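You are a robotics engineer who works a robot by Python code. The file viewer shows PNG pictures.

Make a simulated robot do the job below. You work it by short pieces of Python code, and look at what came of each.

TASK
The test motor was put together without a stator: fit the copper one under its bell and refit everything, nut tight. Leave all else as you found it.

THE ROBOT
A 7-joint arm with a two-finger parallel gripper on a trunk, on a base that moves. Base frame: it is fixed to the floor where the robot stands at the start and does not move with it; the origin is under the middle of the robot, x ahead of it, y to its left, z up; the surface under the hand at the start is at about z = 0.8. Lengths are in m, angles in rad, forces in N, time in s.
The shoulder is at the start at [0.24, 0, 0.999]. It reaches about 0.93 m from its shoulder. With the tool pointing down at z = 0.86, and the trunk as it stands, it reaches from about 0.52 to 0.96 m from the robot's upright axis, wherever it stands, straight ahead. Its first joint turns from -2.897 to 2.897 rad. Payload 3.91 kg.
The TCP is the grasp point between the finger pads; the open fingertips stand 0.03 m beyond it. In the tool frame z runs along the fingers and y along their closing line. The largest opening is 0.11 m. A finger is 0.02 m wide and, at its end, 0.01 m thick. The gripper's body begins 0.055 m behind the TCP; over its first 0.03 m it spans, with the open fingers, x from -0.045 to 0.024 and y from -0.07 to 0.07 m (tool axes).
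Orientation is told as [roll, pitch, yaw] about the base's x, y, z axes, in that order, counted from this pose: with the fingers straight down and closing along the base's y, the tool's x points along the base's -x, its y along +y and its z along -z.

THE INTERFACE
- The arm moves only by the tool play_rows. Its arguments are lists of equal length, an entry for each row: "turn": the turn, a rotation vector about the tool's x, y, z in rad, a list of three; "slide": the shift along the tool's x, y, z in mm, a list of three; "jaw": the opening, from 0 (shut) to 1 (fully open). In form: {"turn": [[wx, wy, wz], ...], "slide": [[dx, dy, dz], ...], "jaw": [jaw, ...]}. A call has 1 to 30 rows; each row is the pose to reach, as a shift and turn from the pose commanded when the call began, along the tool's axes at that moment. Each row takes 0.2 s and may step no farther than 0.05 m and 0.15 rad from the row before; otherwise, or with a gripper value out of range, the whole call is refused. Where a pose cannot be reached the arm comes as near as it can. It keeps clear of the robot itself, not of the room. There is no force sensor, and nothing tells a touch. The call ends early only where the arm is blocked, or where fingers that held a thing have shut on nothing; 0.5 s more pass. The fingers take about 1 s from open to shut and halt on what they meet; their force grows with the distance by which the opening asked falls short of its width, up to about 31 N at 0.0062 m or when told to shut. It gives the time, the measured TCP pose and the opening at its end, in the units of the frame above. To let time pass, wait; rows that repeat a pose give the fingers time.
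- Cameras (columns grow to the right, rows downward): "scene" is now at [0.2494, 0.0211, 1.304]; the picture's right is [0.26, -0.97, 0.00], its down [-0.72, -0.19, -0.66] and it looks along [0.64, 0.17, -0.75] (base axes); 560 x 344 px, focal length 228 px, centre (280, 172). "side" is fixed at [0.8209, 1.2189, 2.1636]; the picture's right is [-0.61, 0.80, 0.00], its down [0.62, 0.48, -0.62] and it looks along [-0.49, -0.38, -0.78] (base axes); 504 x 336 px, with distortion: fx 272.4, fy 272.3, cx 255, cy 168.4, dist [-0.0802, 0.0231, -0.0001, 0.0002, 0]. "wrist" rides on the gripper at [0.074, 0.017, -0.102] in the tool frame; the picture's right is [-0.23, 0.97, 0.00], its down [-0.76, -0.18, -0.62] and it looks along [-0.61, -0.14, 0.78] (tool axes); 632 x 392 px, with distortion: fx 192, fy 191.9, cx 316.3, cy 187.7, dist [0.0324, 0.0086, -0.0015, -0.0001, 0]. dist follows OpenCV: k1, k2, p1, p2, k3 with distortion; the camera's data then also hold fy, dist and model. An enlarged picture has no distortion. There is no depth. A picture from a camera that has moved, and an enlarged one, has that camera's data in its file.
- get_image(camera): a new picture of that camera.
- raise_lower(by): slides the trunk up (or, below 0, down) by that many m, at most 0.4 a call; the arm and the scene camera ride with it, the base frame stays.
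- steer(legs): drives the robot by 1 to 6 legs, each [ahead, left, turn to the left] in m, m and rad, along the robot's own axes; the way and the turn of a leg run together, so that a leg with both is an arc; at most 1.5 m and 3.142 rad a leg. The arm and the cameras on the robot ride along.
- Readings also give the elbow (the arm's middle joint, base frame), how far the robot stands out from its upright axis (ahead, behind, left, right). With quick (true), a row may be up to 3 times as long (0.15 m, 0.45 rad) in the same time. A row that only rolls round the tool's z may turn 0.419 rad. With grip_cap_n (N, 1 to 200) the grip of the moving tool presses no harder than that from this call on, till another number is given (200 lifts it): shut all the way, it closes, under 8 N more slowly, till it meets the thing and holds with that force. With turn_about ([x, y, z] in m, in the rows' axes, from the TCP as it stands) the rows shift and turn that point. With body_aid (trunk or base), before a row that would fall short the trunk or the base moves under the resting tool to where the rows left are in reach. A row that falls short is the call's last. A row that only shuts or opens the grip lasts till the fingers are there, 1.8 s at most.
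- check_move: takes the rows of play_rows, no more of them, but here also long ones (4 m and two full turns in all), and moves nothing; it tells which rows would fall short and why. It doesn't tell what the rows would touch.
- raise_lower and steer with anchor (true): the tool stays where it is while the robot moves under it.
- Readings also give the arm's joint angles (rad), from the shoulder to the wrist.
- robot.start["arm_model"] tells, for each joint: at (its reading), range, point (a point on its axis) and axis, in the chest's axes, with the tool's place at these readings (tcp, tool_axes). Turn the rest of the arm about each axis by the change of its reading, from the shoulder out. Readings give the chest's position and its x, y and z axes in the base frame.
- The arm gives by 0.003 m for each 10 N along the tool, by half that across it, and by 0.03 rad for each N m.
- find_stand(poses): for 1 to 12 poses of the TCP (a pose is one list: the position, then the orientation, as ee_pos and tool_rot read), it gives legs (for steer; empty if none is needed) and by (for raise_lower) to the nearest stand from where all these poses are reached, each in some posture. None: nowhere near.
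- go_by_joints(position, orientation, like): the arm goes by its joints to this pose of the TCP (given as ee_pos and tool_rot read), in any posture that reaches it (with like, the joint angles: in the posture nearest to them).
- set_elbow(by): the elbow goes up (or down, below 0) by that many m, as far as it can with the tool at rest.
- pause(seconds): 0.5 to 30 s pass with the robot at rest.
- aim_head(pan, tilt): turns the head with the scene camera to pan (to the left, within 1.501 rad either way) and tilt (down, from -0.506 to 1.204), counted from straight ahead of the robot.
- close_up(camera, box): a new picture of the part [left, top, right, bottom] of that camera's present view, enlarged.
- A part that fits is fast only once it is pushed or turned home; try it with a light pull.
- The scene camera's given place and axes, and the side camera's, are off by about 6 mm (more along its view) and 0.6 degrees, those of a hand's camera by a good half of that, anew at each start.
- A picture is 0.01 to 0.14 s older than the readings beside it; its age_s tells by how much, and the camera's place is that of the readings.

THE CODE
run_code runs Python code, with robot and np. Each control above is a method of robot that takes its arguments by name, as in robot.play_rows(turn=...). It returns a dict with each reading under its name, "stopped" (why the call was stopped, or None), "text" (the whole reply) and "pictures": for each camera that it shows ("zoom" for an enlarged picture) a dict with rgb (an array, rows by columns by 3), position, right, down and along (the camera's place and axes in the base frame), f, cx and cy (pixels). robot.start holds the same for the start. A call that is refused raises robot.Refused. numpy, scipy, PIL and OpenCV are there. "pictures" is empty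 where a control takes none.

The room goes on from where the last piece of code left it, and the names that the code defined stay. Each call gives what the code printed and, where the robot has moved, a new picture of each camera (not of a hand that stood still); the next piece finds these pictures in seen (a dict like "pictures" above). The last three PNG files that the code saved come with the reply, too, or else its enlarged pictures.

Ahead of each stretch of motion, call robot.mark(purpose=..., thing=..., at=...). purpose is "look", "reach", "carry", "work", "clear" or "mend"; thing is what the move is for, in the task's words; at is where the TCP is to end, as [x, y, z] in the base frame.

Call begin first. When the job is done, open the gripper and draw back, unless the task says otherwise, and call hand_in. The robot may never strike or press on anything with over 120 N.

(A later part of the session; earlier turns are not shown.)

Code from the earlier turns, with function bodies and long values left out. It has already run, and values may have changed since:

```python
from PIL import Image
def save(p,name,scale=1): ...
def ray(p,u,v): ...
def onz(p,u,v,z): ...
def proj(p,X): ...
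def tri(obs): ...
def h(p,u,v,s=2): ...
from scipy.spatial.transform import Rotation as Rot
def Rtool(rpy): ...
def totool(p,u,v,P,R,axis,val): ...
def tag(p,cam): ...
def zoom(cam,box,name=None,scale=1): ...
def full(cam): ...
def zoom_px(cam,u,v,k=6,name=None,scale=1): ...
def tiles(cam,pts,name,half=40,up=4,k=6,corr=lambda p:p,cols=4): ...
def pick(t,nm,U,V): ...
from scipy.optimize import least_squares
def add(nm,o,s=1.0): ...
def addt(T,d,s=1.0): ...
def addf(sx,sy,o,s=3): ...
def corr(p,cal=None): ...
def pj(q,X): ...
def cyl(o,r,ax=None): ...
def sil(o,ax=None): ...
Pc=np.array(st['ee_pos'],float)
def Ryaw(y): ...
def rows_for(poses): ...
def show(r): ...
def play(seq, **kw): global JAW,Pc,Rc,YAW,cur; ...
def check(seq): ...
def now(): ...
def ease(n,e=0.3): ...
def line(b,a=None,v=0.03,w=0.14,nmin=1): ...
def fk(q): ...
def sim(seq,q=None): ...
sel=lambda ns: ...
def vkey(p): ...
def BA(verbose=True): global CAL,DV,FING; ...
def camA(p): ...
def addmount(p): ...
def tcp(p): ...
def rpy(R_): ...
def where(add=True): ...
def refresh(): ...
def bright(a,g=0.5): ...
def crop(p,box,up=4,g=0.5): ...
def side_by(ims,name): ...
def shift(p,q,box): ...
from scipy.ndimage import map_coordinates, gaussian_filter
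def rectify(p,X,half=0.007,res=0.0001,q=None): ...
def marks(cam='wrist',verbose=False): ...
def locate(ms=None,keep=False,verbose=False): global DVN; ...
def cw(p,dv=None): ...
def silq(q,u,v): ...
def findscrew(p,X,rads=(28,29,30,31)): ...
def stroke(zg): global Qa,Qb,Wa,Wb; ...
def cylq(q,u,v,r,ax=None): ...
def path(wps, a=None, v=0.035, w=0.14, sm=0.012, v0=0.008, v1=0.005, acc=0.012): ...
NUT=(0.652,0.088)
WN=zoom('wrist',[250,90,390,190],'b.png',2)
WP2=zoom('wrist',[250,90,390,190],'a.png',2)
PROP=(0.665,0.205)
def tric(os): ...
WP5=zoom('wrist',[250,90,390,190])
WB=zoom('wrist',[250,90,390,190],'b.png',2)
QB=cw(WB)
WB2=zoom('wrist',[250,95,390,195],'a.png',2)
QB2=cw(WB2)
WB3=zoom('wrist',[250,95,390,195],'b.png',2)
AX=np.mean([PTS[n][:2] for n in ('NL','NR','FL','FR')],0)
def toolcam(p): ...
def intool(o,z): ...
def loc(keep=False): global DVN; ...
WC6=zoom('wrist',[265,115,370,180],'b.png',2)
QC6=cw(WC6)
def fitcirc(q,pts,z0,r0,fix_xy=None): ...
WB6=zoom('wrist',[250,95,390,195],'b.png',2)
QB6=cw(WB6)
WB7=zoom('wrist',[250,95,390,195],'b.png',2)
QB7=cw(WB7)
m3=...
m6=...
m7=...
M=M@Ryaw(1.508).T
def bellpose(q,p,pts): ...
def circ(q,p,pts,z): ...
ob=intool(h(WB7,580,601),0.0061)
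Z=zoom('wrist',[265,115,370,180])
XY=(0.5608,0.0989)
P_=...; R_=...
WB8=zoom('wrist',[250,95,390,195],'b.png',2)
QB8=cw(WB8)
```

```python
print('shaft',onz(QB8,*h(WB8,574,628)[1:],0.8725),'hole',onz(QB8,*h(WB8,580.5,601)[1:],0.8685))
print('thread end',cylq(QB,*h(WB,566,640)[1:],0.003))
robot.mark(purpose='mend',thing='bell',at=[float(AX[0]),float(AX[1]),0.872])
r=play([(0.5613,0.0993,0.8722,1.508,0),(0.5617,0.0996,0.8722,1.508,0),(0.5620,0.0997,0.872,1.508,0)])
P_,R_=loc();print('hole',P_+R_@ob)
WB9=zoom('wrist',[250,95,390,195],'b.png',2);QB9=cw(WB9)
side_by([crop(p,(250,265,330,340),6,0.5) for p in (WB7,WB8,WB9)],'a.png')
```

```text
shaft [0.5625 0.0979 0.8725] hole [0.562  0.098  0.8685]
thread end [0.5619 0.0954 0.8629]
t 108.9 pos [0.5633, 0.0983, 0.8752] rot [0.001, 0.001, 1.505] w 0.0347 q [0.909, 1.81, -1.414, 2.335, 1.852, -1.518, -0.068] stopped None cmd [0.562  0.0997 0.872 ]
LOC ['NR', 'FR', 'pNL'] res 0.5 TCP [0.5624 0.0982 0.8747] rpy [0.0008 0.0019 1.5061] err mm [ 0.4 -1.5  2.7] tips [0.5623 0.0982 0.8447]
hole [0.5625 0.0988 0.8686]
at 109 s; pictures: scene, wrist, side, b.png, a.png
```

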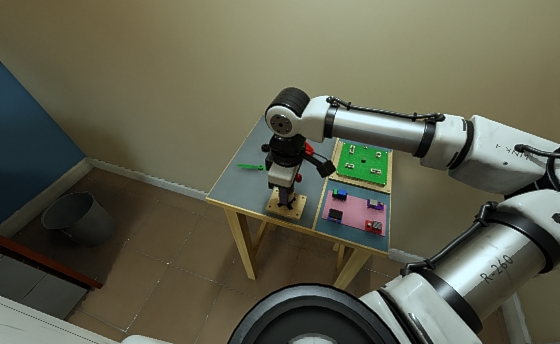

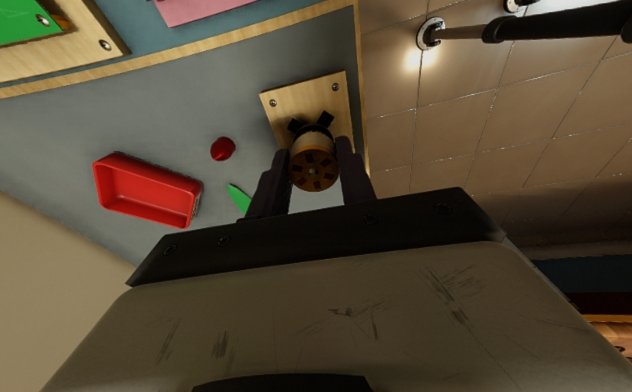

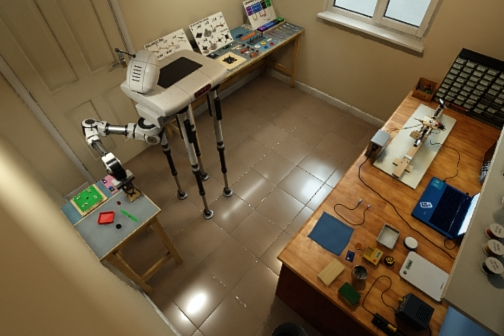

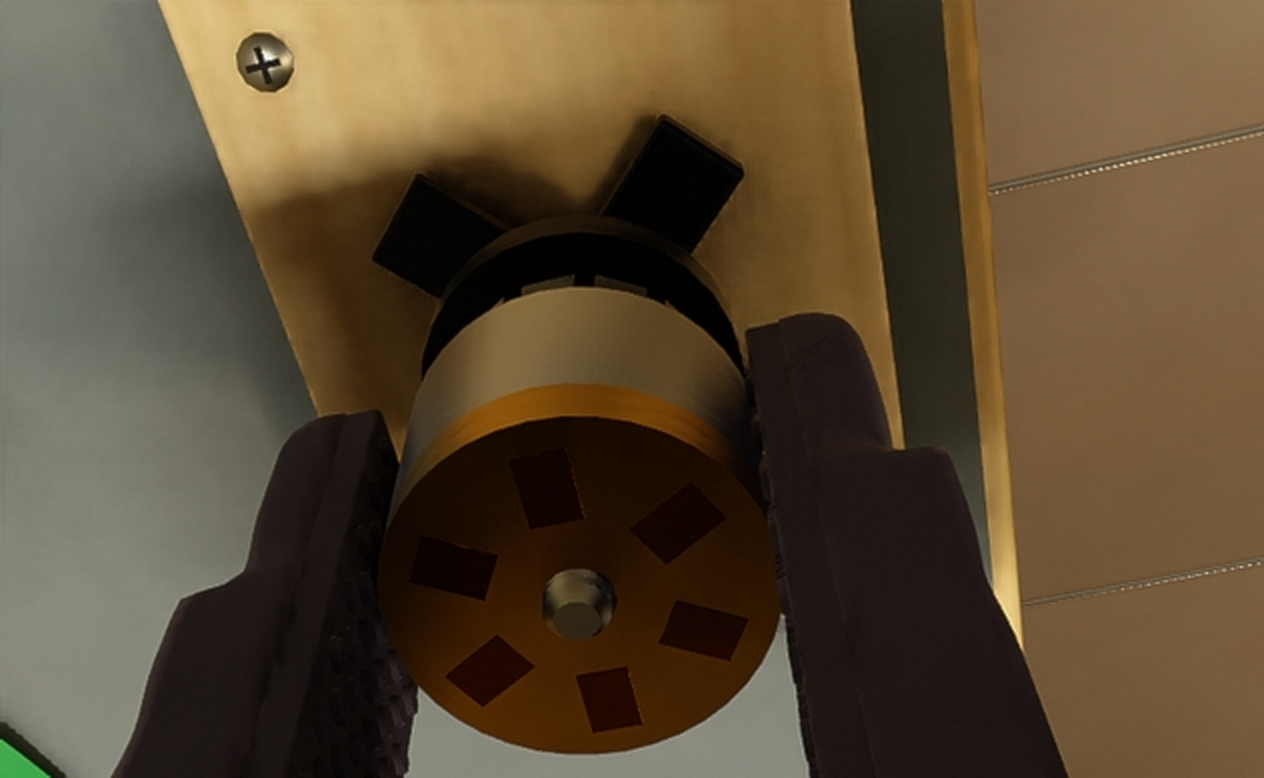

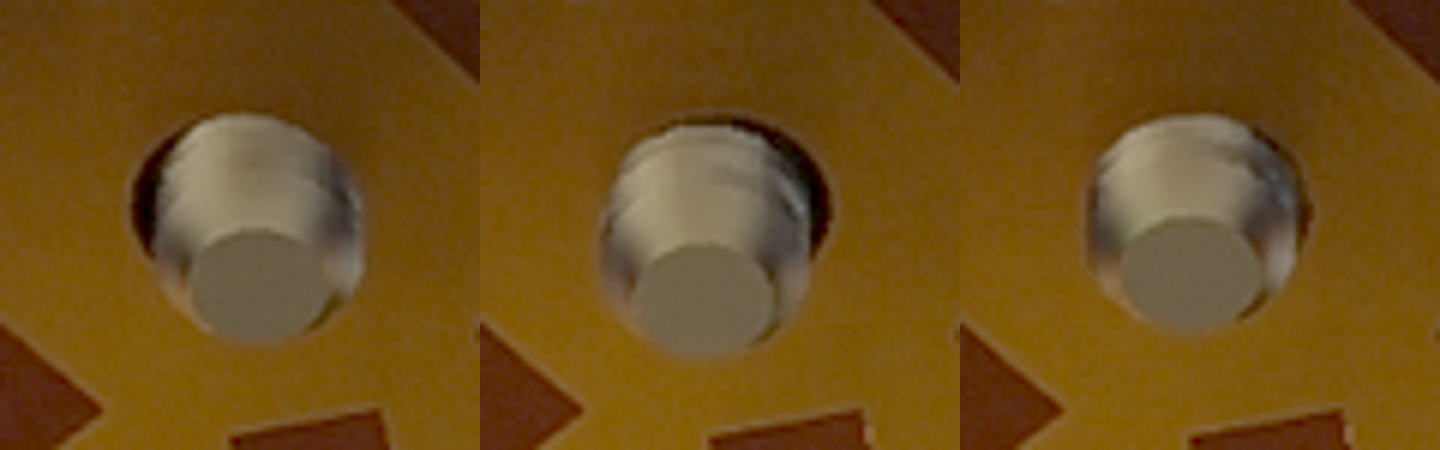

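```python
bellpose(QB9,WB9,m7);bellpose(QB8,WB8,m7);bellpose(QB2,WB2,m3)
print('shaft',onz(QB9,*h(WB9,577,620)[1:],0.8725),onz(QB2,*h(WB2,580,702)[1:],0.8725))
def edgefit(p,q,c0,r,z,a0,a1,n=60,w=0.0012,sign=0,fixr=True):
    G=gaussian_filter(p['rgb'].astype(float).mean(2),0.7);X=[]
    for a in np.linspace(a0,a1,n):
        rs=np.linspace(r-w,r+w,61);W=np.array([[c0[0]+k*np.cos(a),c0[1]+k*np.sin(a),z] for k in rs])
        uv=np.array([pj(q,x) for x in W]);g=np.gradient(map_coordinates(G,uv.T[::-1],order=3))
        i=np.argmax(np.abs(g) if sign==0 else sign*g);X.append(W[i,:2])
    X=np.array(X)
    s=least_squares(lambda x:np.linalg.norm(X-x[:2],axis=1)-(r if fixr else x[2]),[*c0,r],loss='soft_l1',f_scale=1e-4,x_scale=.001);return np.round(s.x*1000,2)
A0=np.radians(-107)
for nm,p,q,zt in (('ref',WB2,QB2,0.8545),('7',WB7,QB7,0.8686),('8',WB8,QB8,0.8686),('9',WB9,QB9,0.8686)):
    print(nm,'rim',edgefit(p,q,AX,0.0177,zt-0.0263,A0-0.9,A0+0.9,sign=-1),'top front',edgefit(p,q,AX,0.0177,zt,A0-0.9,A0+0.9,sign=1),'top back',edgefit(p,q,AX,0.0177,zt,A0+np.pi-0.7,A0+np.pi+0.7,sign=1))
print('stator hub',onz(QC6,*h(WC6,583,585)[1:],0.8462),'tooth gap',onz(QC6,*h(WC6,592,258)[1:],0.8313),[onz(q,*h(p,*a)[1:],0.8313) for q,p,a in ((QB6,WB6,(579,219)),(QB7,WB7,(592,277)),(QB9,WB9,(585,274)))])
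```

```text
top [0.5625 0.0988 0.8685] tilt [ 0.0042 -0.0009  0.0025] rim centre [0.5625 0.0989 0.8425] 0.7358346557790583
top [0.562  0.0979 0.8684] tilt [ 0.0051 -0.0021  0.0025] rim centre [0.5621 0.0981 0.8424] 0.7358346643370623
top [0.563  0.0981 0.8546] tilt [ 0.0025 -0.0013 -0.002 ] rim centre [0.563  0.0982 0.8286] 4.547473508864641e-13
shaft [0.5625 0.0981 0.8725] [0.5627 0.0981 0.8725]
ref rim [563.1   98.02  17.7 ] top front [563.03  98.    17.7 ] top back [563.1   98.12  17.7 ]
7 rim [563.25  98.06  17.7 ] top front [563.19  97.92  17.7 ] top back [563.25  98.01  17.7 ]
8 rim [561.99  97.76  17.7 ] top front [562.06  97.76  17.7 ] top back [561.98  97.69  17.7 ]
9 rim [562.44  98.62  17.7 ] top front [562.53  98.64  17.7 ] top back [562.45  98.59  17.7 ]
stator hub [0.5625 0.0979 0.8462] tooth gap [0.5583 0.0843 0.8313] [array([0.5583, 0.0848, 0.8313]), array([0.5584, 0.0848, 0.8313]), array([0.5581, 0.0848, 0.8313])]
at 109 s; pictures: none, as the robot has not moved
```

```python
r=play([(0.5621,y,0.8718,1.508,0) for y in (0.0994,0.0991,0.0988,0.0986)])
P_,R_=loc();print('hole',P_+R_@ob)
if P_[2]<0.8737:
    robot.mark(purpose='work',thing='bell',at=[float(AX[0]),float(AX[1]),0.861])
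    r=play(line((0.5620,0.0988,0.8575,1.508,0),v=0.0035));P_,R_=loc();print('hole',P_+R_@ob)
WB10=zoom('wrist',[250,95,390,195],'b.png',2);QB10=cw(WB10)
zt=P_[2]-0.0061
print('top front',edgefit(WB10,QB10,AX,0.0177,zt,A0-0.9,A0+0.9,sign=1))
SB10=zoom('scene',[268,180,308,212],'a.png',2)
```

```text
t 110.0 pos [0.5631, 0.098, 0.8728] rot [0.002, 0.001, 1.505] w 0.0347 q [0.913, 1.806, -1.417, 2.337, 1.848, -1.517, -0.072] stopped None cmd [0.5621 0.0986 0.8718]
LOC ['NR', 'FR', 'pNL'] res 0.5 TCP [0.5627 0.0973 0.8726] rpy [0.0013 0.0004 1.5063] err mm [ 0.6 -1.3  0.8] tips [0.5626 0.0973 0.8426]
hole [0.5628 0.098  0.8665]
t 111.3 pos [0.5627, 0.0978, 0.8611] rot [-0.001, 0.001, 1.507] w 0.0347 q [0.909, 1.798, -1.457, 2.346, 1.812, -1.492, -0.066] stopped None cmd [0.562  0.0988 0.8575]
LOC ['NR', 'FR', 'pNL'] res 0.7 TCP [0.5628 0.0975 0.8608] rpy [-0.0009 -0.0006  1.5062] err mm [ 0.8 -1.3  3.3] tips [0.5628 0.0976 0.8308]
hole [0.5629 0.0982 0.8547]
top front [562.87  97.99  17.7 ]
at 111 s; pictures: scene, wrist, side, b.png, a.png
```

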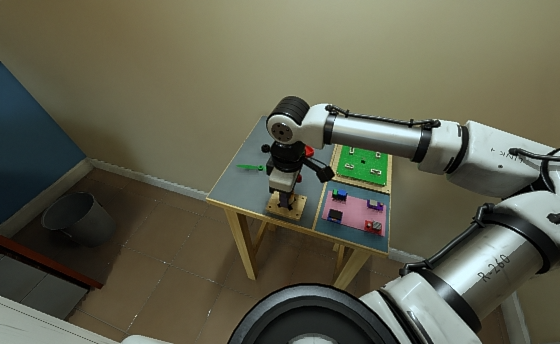

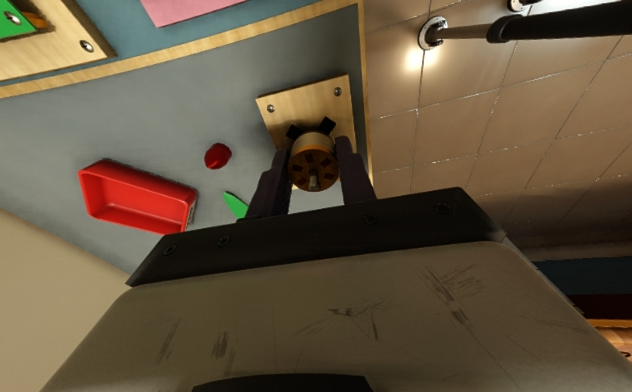

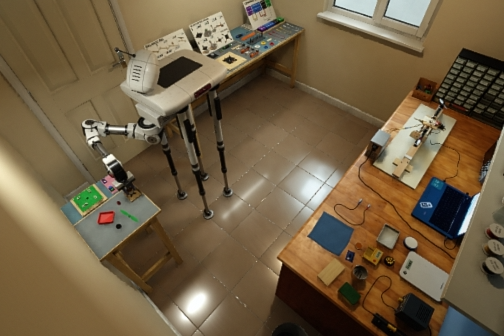

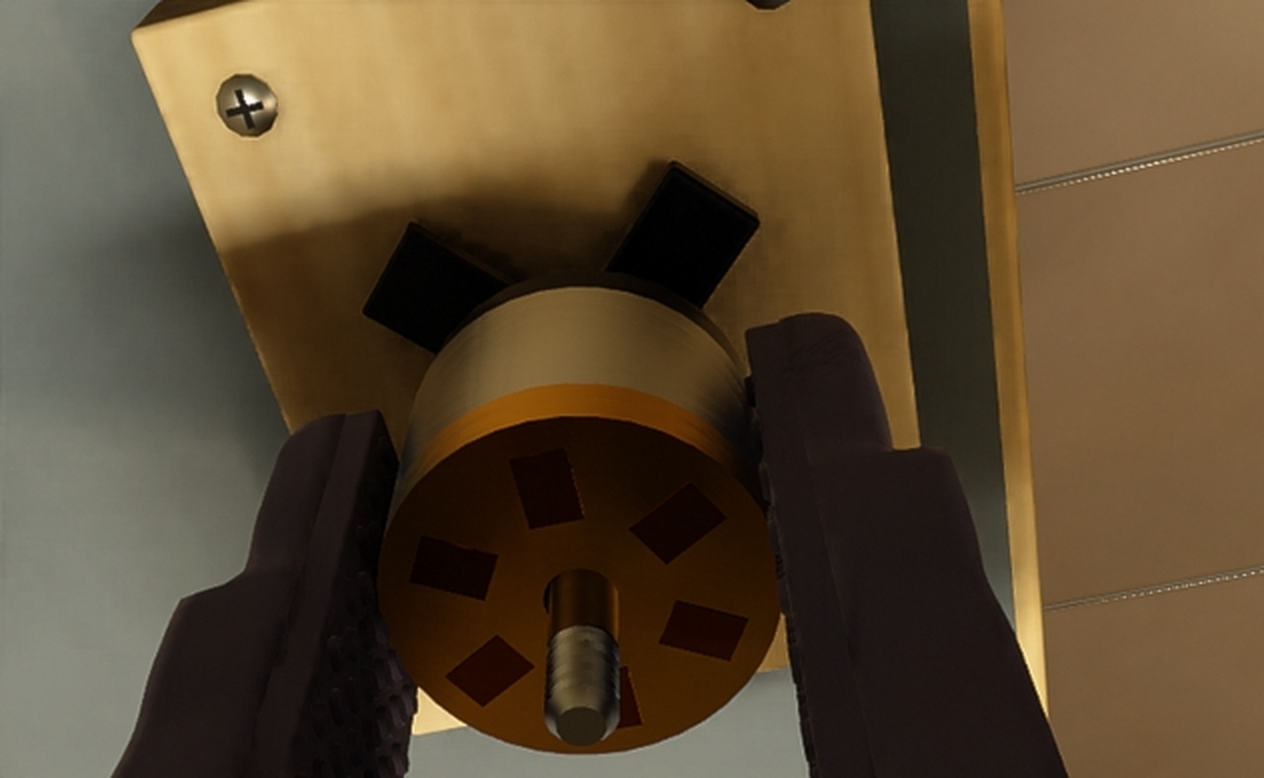

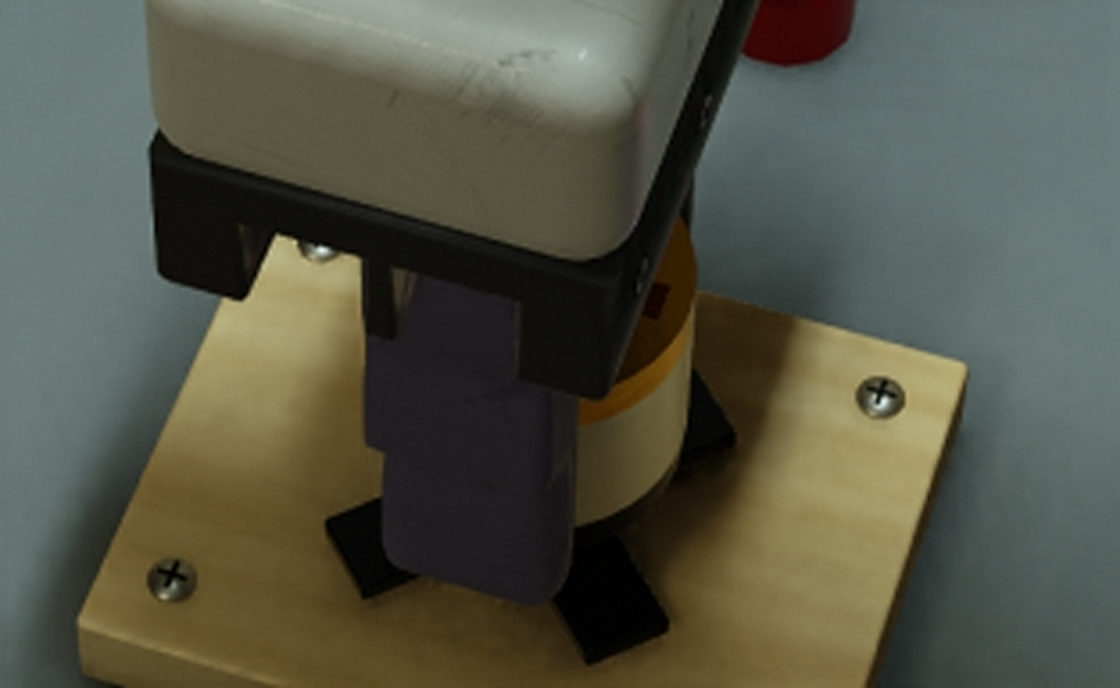

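```python
XY=(0.5620,0.0988)
robot.mark(purpose='clear',thing='bell',at=[float(AX[0]),float(AX[1]),0.91])
r=play([(*XY,0.860,1.508,0.34),(*XY,0.860,1.508,0.48)])
robot.mark(purpose='reach',thing='propeller',at=[*PROP,0.8305])
r=play(path([(*XY,0.915,1.508,0.48),(0.648,0.187,0.895,1.508,0.33),(*PROP,0.862,1.508,0.3),(*PROP,0.8305,1.508,0.3)]))
where();loc()
WP7=zoom('wrist',[250,90,390,190])
SB11=zoom('scene',[268,180,308,212],'a.png',2)
side_by([crop(p,(200,170,380,320),4,0.45) for p in (WP5,WP7)],'b.png')
```

```text
t 112.2 pos [0.5619, 0.0979, 0.86] rot [-0.001, 0.001, 1.507] w 0.0528 q [0.909, 1.798, -1.457, 2.349, 1.81, -1.492, -0.065] stopped None cmd [0.562  0.0988 0.86  ]
t 115.2 pos [0.6667, 0.2044, 0.8317] rot [-0.002, 0.001, 1.504] w 0.0327 q [0.51, 1.772, -1.618, 1.909, 1.744, -1.464, -0.12] stopped None cmd [0.665  0.205  0.8305]
TCP [0.6662 0.2032 0.8312] rpy [-0.003   0.0027  1.5035] err mm [ 1.2 -1.8  0.7] tips [0.6663 0.2031 0.8012]
no marks
at 115 s; pictures: scene, wrist, side, a.png, b.png
```

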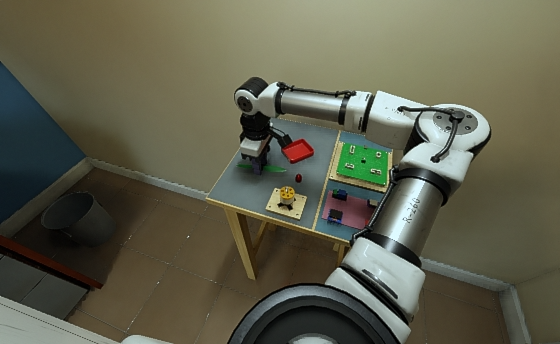

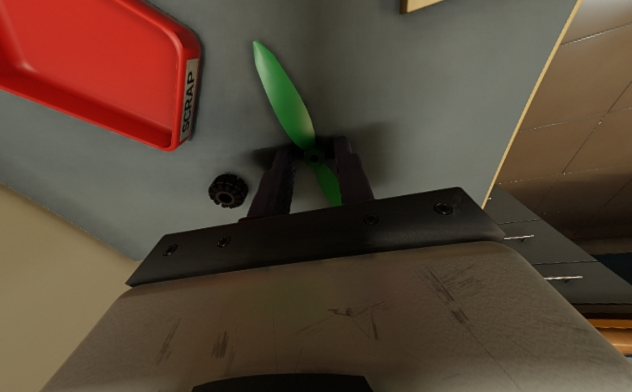

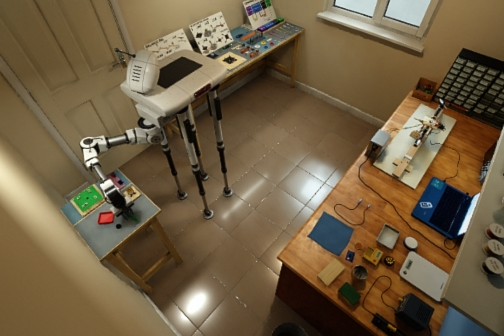

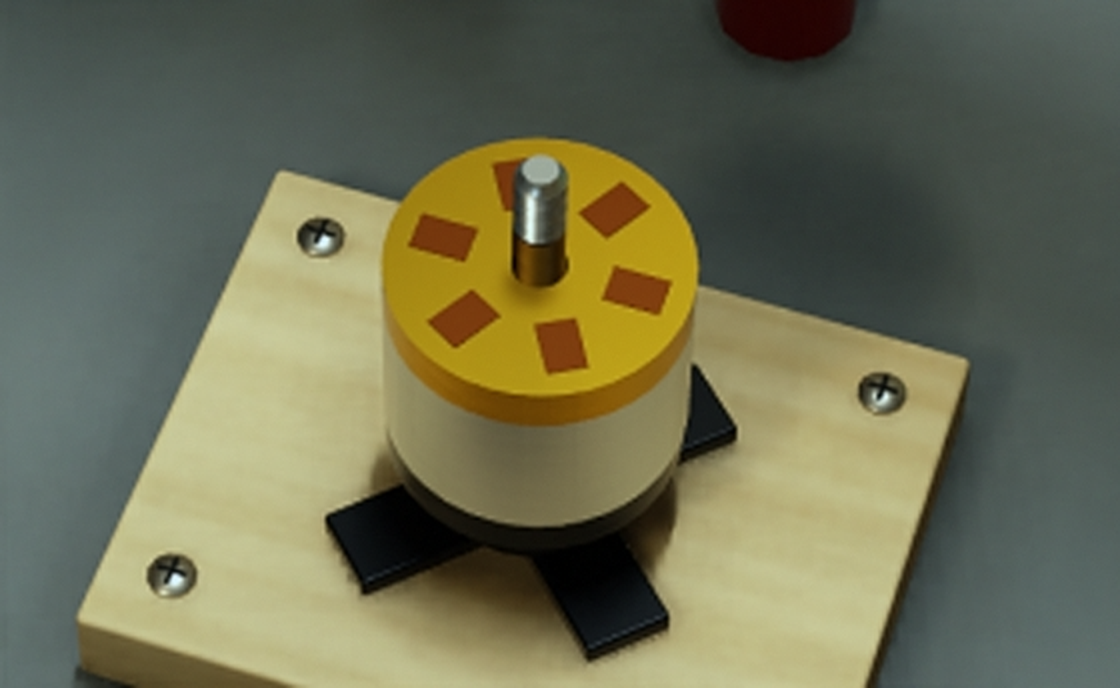

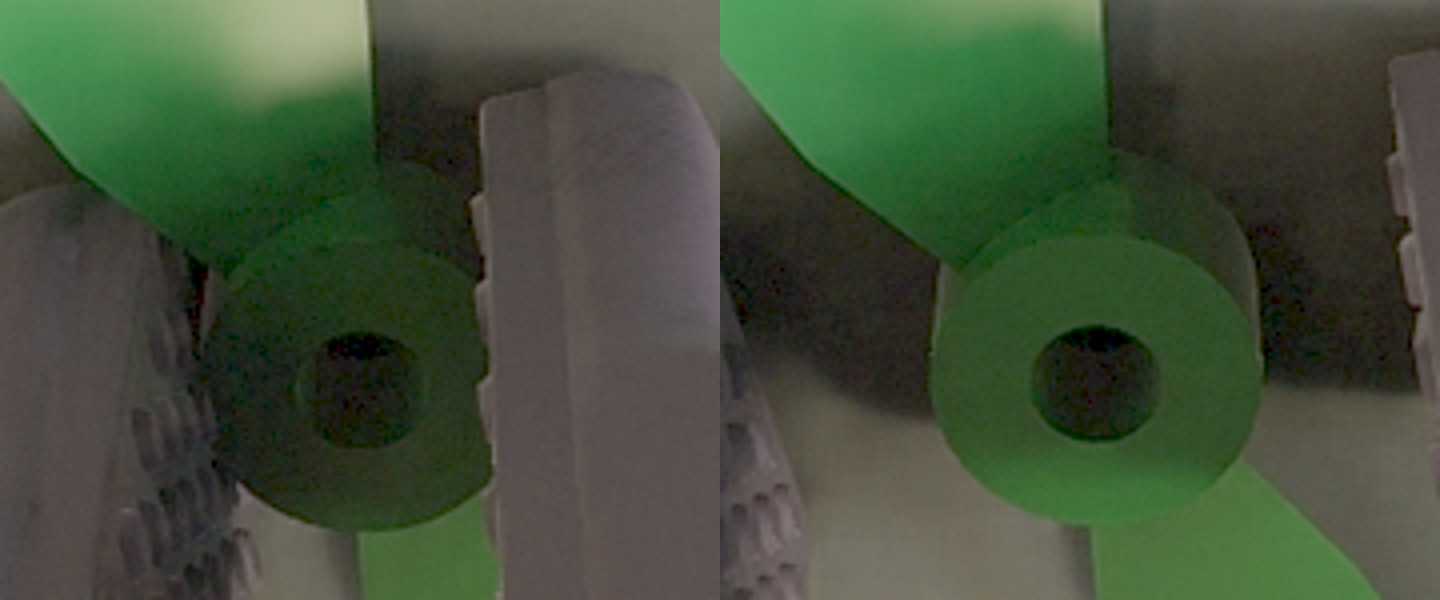

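```python
r=play([(0.6642,0.205,0.8302,1.508,0.22),(0.6642,0.205,0.8302,1.508,0.0)])
WP8=zoom('wrist',[250,90,390,190])
robot.mark(purpose='carry',thing='propeller',at=[float(AX[0]),float(AX[1]),0.8865])
XY=(0.5621,0.0992)
r=play(path([(0.6642,0.205,0.875,1.508,0),(0.645,0.185,0.922,1.45,0),(*XY,0.927,1.32,0),(*XY,0.907,1.32,0)]))
where();P_,R_=loc(keep=True)
WP9=zoom('wrist',[250,90,390,190]);QP9=cw(WP9)
SP9=zoom('scene',[250,160,330,225],'a.png',2)
WP9w=zoom('wrist',[200,30,420,220],'c.png',2)
side_by([crop(p,(200,170,380,320),4,0.45) for p in (WP8,WP9)],'b.png')
```

```text
t 116.4 pos [0.6657, 0.2037, 0.8323] rot [-0.002, 0.001, 1.504] w 0.0146 q [0.511, 1.772, -1.616, 1.913, 1.744, -1.464, -0.117] stopped None cmd [0.6642 0.205  0.8302]
t 119.1 pos [0.563, 0.0986, 0.907] rot [0.001, -0.002, 1.323] w 0.0146 q [0.923, 1.869, -1.344, 2.306, 1.944, -1.531, 0.087] stopped None cmd [0.5621 0.0992 0.907 ]
TCP [0.5643 0.0983 0.9071] rpy [ 0.0027 -0.0005  1.3218] err mm [ 2.2 -0.9  0.1] tips [0.5642 0.0983 0.8771]
LOC ['NL', 'NR', 'pNL', 'pFL'] res 1.2 TCP [0.5635 0.099  0.9067] rpy [ 0.0016 -0.0017  1.3221] err mm [ 1.4 -0.2 -0.3] tips [0.5634 0.0991 0.8767]
at 119 s; pictures: scene, wrist, side, a.png, c.png, b.png
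```

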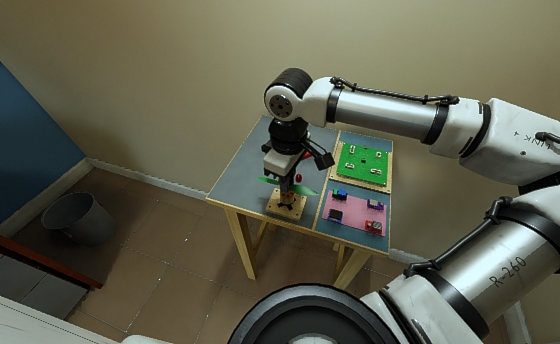

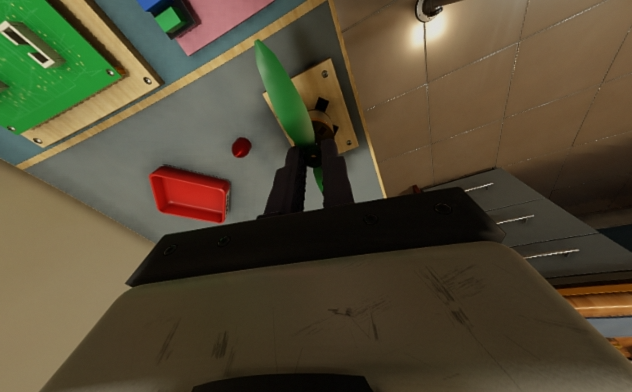

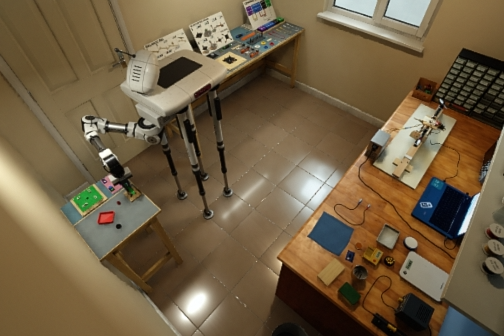

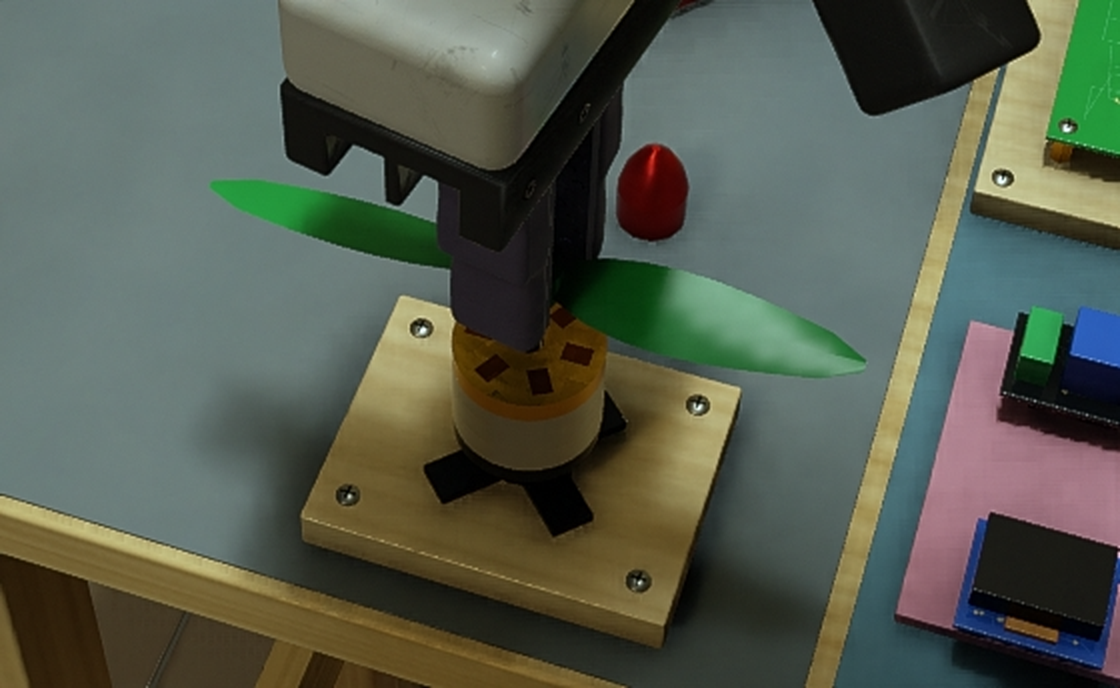

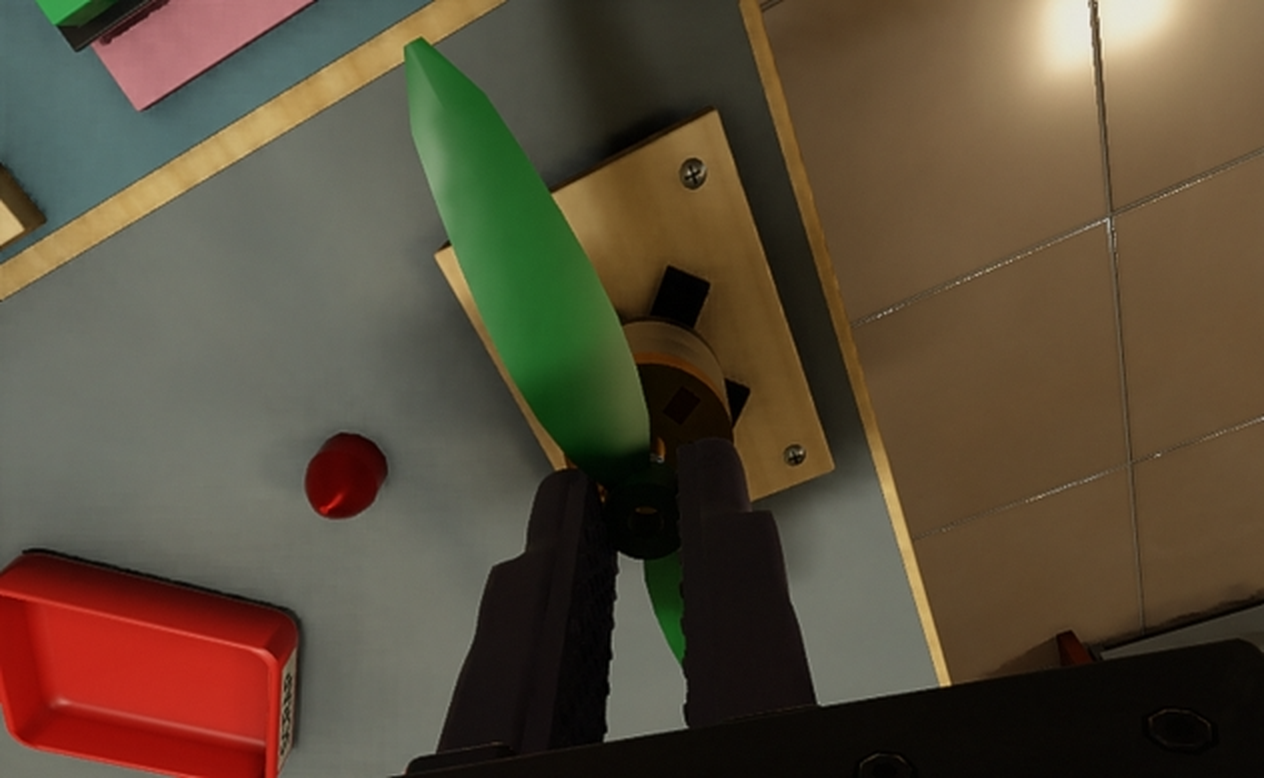

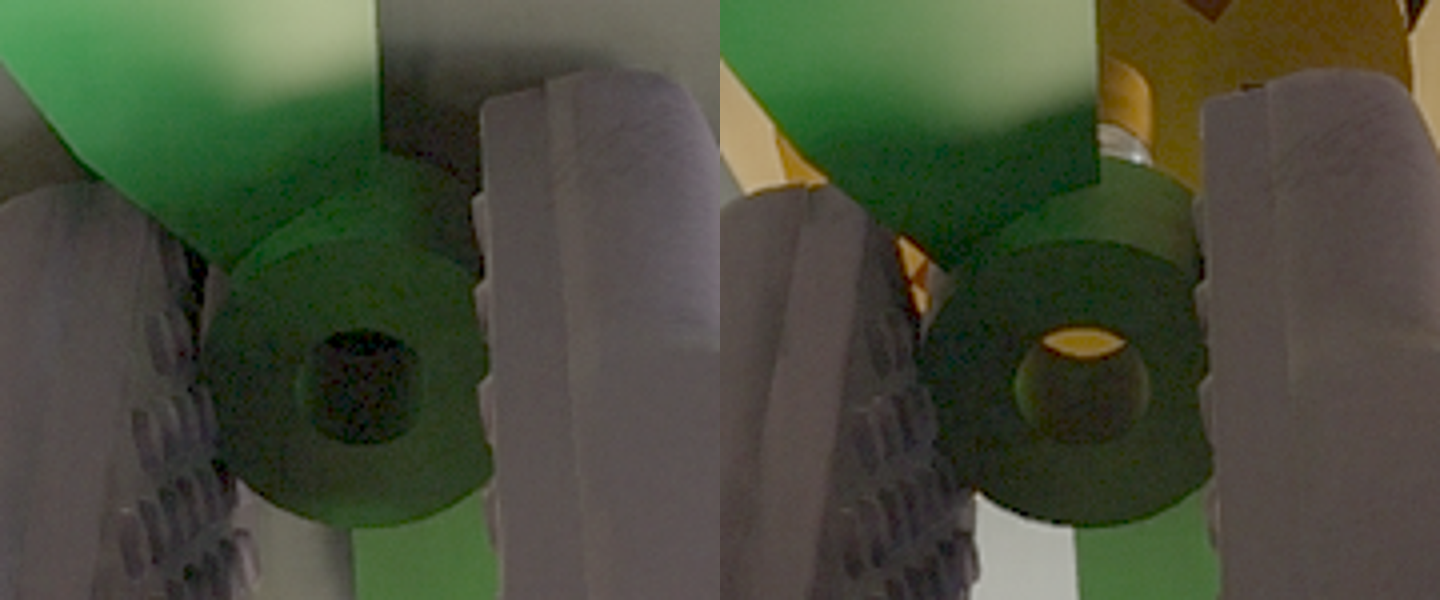

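```python
SH=np.array([0.56255,0.09805])
op=intool((WP9,290.2,266.2),0.0230);X=P_+R_@(op+[0,0,0.009]);print(op,X)
XY=Pc[:2]+(SH-X[:2])
robot.mark(purpose='work',thing='propeller',at=[float(AX[0]),float(AX[1]),0.8865])
r=play([(*XY,z,1.32,0) for z in (0.9063,0.9045,0.902,0.899,0.8968)])
P_,R_=loc();print('hub bottom',P_+R_@(op+[0,0,0.009]))
WP10=zoom('wrist',[250,90,390,190]);QP10=cw(WP10)
side_by([crop(p,(200,170,380,320),4,0.45) for p in (WP9,WP10)],'b.png')
```

```text
[ 0.0004 -0.0001  0.023 ] [0.5634 0.0987 0.8747]
t 120.5 pos [0.562, 0.0976, 0.8973] rot [0.001, -0.002, 1.323] w 0.0146 q [0.925, 1.857, -1.367, 2.32, 1.92, -1.52, 0.093] stopped None cmd [0.5613 0.0985 0.8968]
LOC ['NL', 'NR', 'pNL', 'pFL'] res 1.4 TCP [0.5622 0.0976 0.897 ] rpy [ 0.0006 -0.0027  1.322 ] err mm [ 0.9 -1.   0.2] tips [0.5622 0.0977 0.867 ]
hub bottom [0.5621 0.0973 0.865 ]
at 121 s; pictures: scene, wrist, side, b.png
```

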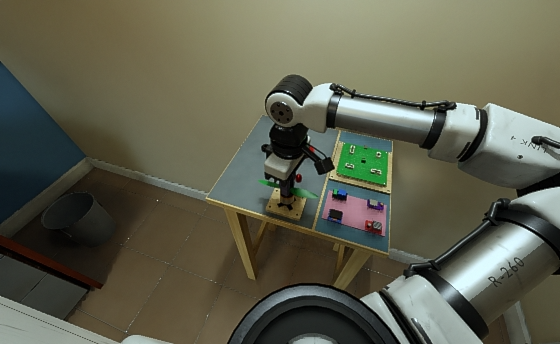

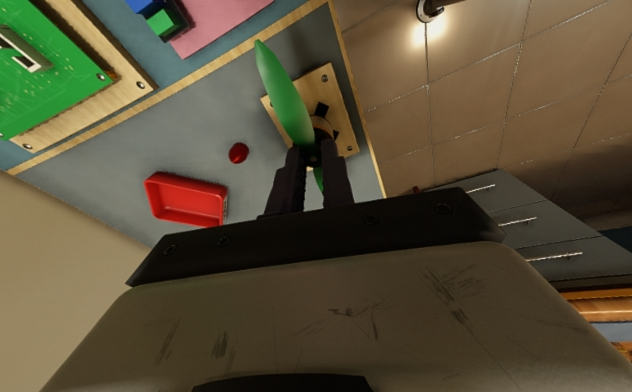

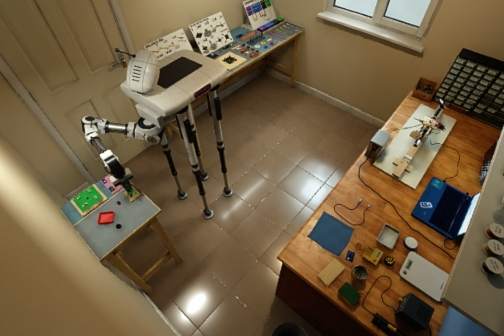

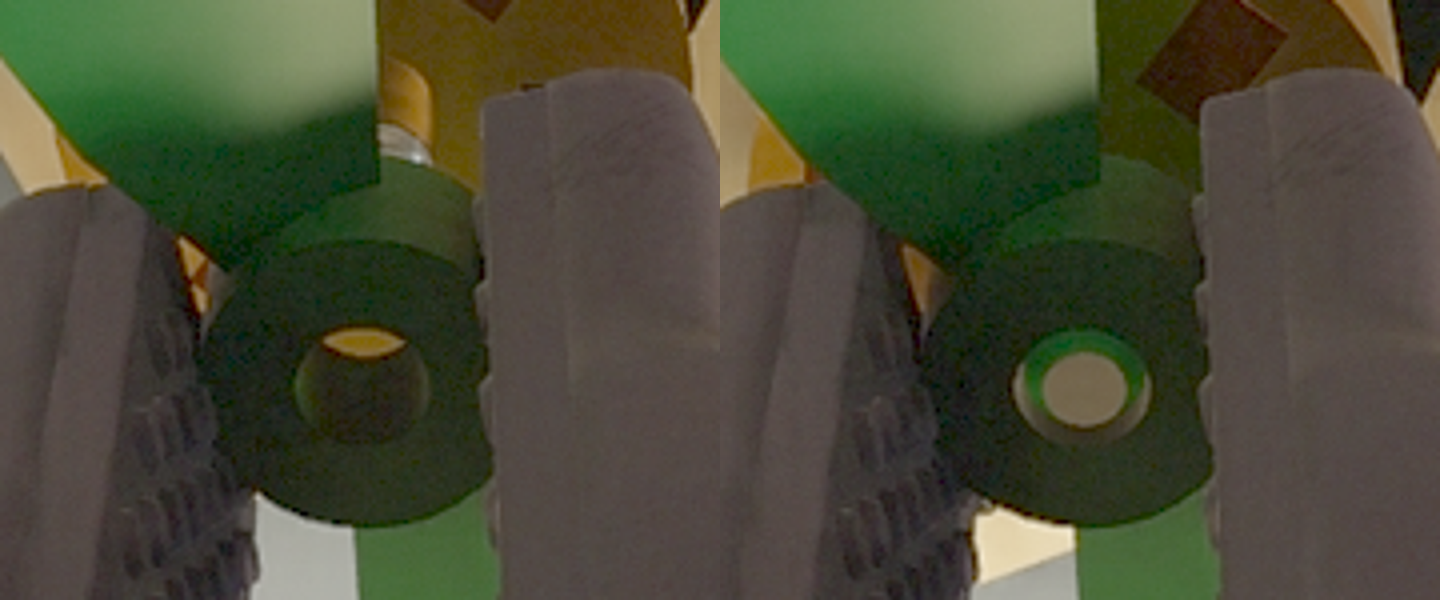

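```python
print(onz(QP10,291.2,267.2,0.8725),onz(QP10,290.6,266.6,0.874))
r=play([(0.5615,0.0989,0.8962,1.32,0),(0.5616,0.0991,0.895,1.32,0),(0.5616,0.0992,0.8937,1.32,0),(0.5616,0.0992,0.8925,1.32,0)])
P_,R_=loc();print('hub bottom',P_+R_@(op+[0,0,0.009]))
if P_[2]<0.8938:
    r=play(line((0.5617,0.0991,0.885,1.32,0),v=0.003));P_,R_=loc();print('hub bottom',P_+R_@(op+[0,0,0.009]))
WP11=zoom('wrist',[250,90,390,190]);QP11=cw(WP11)
side_by([crop(p,(200,170,380,320),4,0.45) for p in (WP2,WP11)],'b.png')
SP11=zoom('scene',[250,160,330,225],'a.png',2)
```

```text
[0.5625 0.0983 0.8725] [0.5621 0.0974 0.874 ]
t 121.7 pos [0.5622, 0.0981, 0.8925] rot [0.001, -0.002, 1.323] w 0.0146 q [0.923, 1.854, -1.375, 2.323, 1.909, -1.515, 0.096] stopped None cmd [0.5616 0.0992 0.8925]
LOC ['NL', 'NR', 'pNL', 'pFL'] res 1.2 TCP [0.562  0.0982 0.8928] rpy [ 0.0002 -0.0021  1.3217] err mm [ 0.4 -1.   0.3] tips [0.5621 0.0982 0.8628]
hub bottom [0.562  0.0978 0.8608]
t 122.6 pos [0.5626, 0.0983, 0.8871] rot [0.001, -0.002, 1.323] w 0.0146 q [0.92, 1.845, -1.391, 2.327, 1.892, -1.508, 0.099] stopped None cmd [0.5617 0.0991 0.885 ]
LOC ['NL', 'NR', 'FR', 'pNL', 'pFL'] res 1.4 TCP [0.5626 0.0979 0.8869] rpy [ 0.0003 -0.0022  1.3219] err mm [ 0.9 -1.2  1.9] tips [0.5626 0.098  0.8569]
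hub bottom [0.5625 0.0976 0.8549]
at 123 s; pictures: scene, wrist, side, b.png, a.png
```

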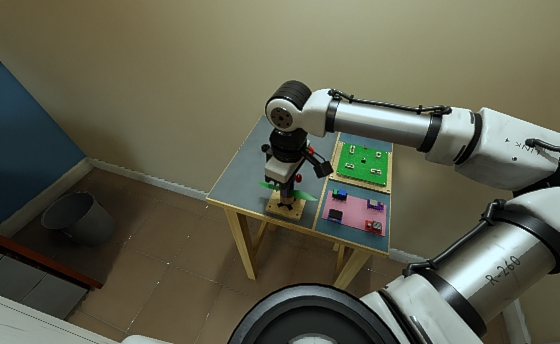

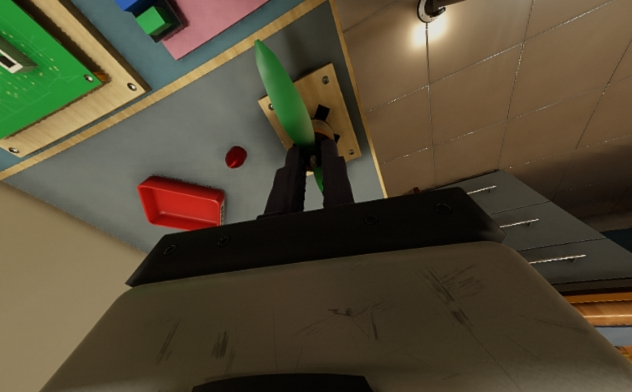

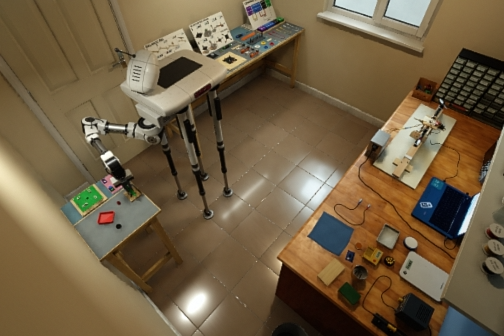

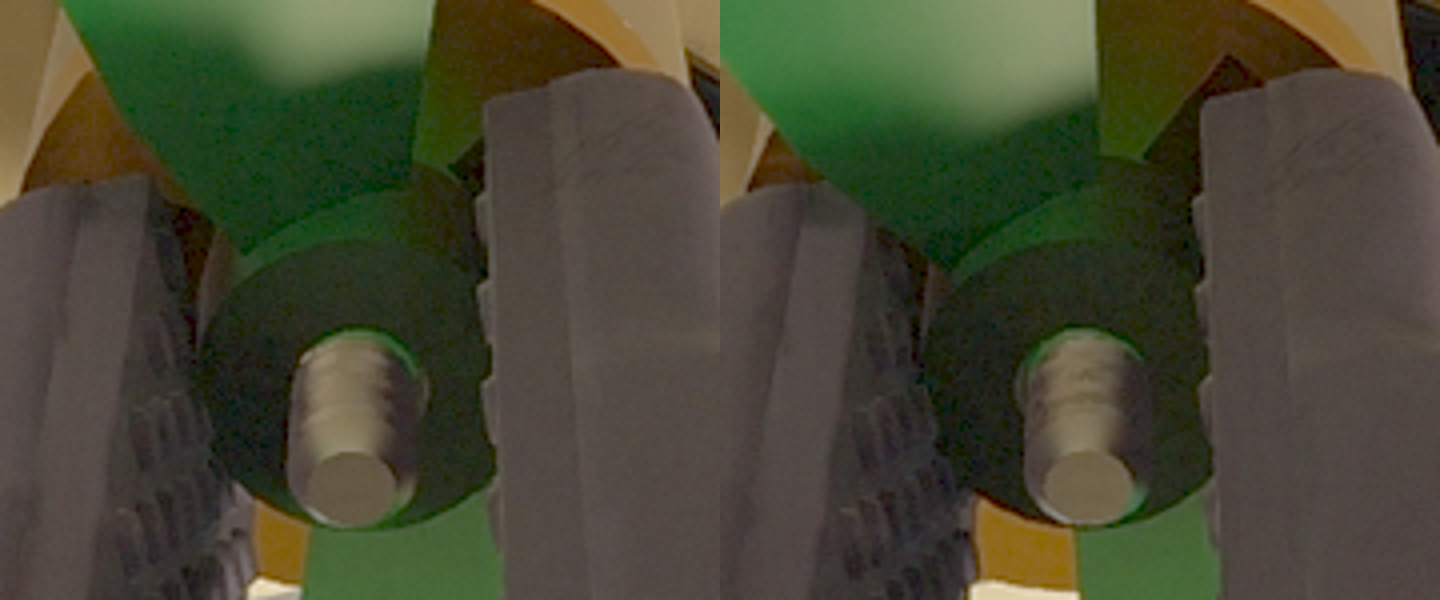

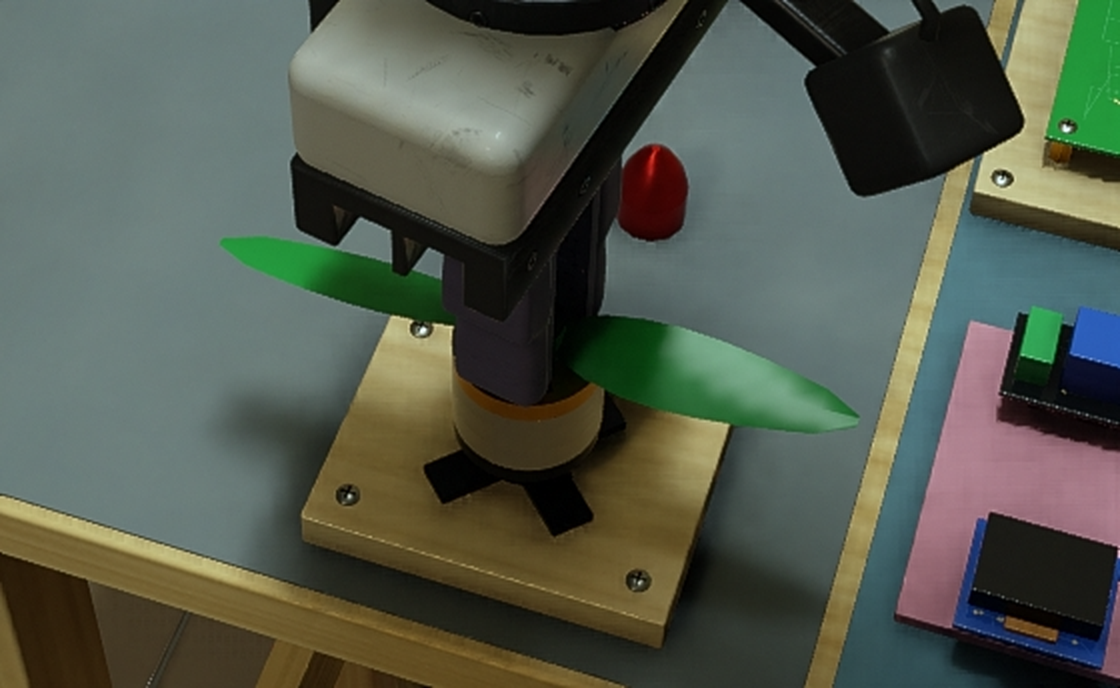

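```python
XY=tuple(Pc[:2])
robot.mark(purpose='clear',thing='propeller',at=[float(AX[0]),float(AX[1]),0.915])
r=play([(*XY,0.8867,1.32,0.16),(*XY,0.8867,1.32,0.3)])
robot.mark(purpose='reach',thing='nut',at=[*NUT,0.831])
r=play(path([(*XY,0.905,1.32,0.3),(*XY,0.922,1.45,0.3),(0.64,0.089,0.912,2.45,0.3),(*NUT,0.875,2.9,0.3),(*NUT,0.85,3.0,0.3),(*NUT,0.831,3.0,0.3)]))
where();loc()
WN3=zoom('wrist',[250,90,390,190])
side_by([crop(p,(200,170,380,340),4,0.6) for p in (WN,WN3)],'b.png')
SN3=zoom('scene',[250,160,330,225],'a.png',2)
```

```text
t 123.5 pos [0.5631, 0.0974, 0.8866] rot [-0.001, -0.002, 1.323] w 0.0329 q [0.92, 1.845, -1.393, 2.328, 1.89, -1.506, 0.101] stopped None cmd [0.5617 0.0991 0.8867]
t 127.5 pos [0.6516, 0.0854, 0.8321] rot [-0.006, 0.005, 2.997] w 0.0329 q [0.838, 1.574, -1.471, 2.091, 1.62, -1.651, -1.744] stopped None cmd [0.652 0.088 0.831]
TCP [0.6523 0.0864 0.8312] rpy [-0.0021  0.0021  2.9993] err mm [ 0.3 -1.6  0.2] tips [0.6524 0.0865 0.8012]
LOC ['pNL'] res 0.1 TCP [0.6525 0.0866 0.8312] rpy [-0.0044  0.0035  2.9981] err mm [ 0.5 -1.4  0.2] tips [0.6526 0.0868 0.8012]
at 128 s; pictures: scene, wrist, side, b.png, a.png
```

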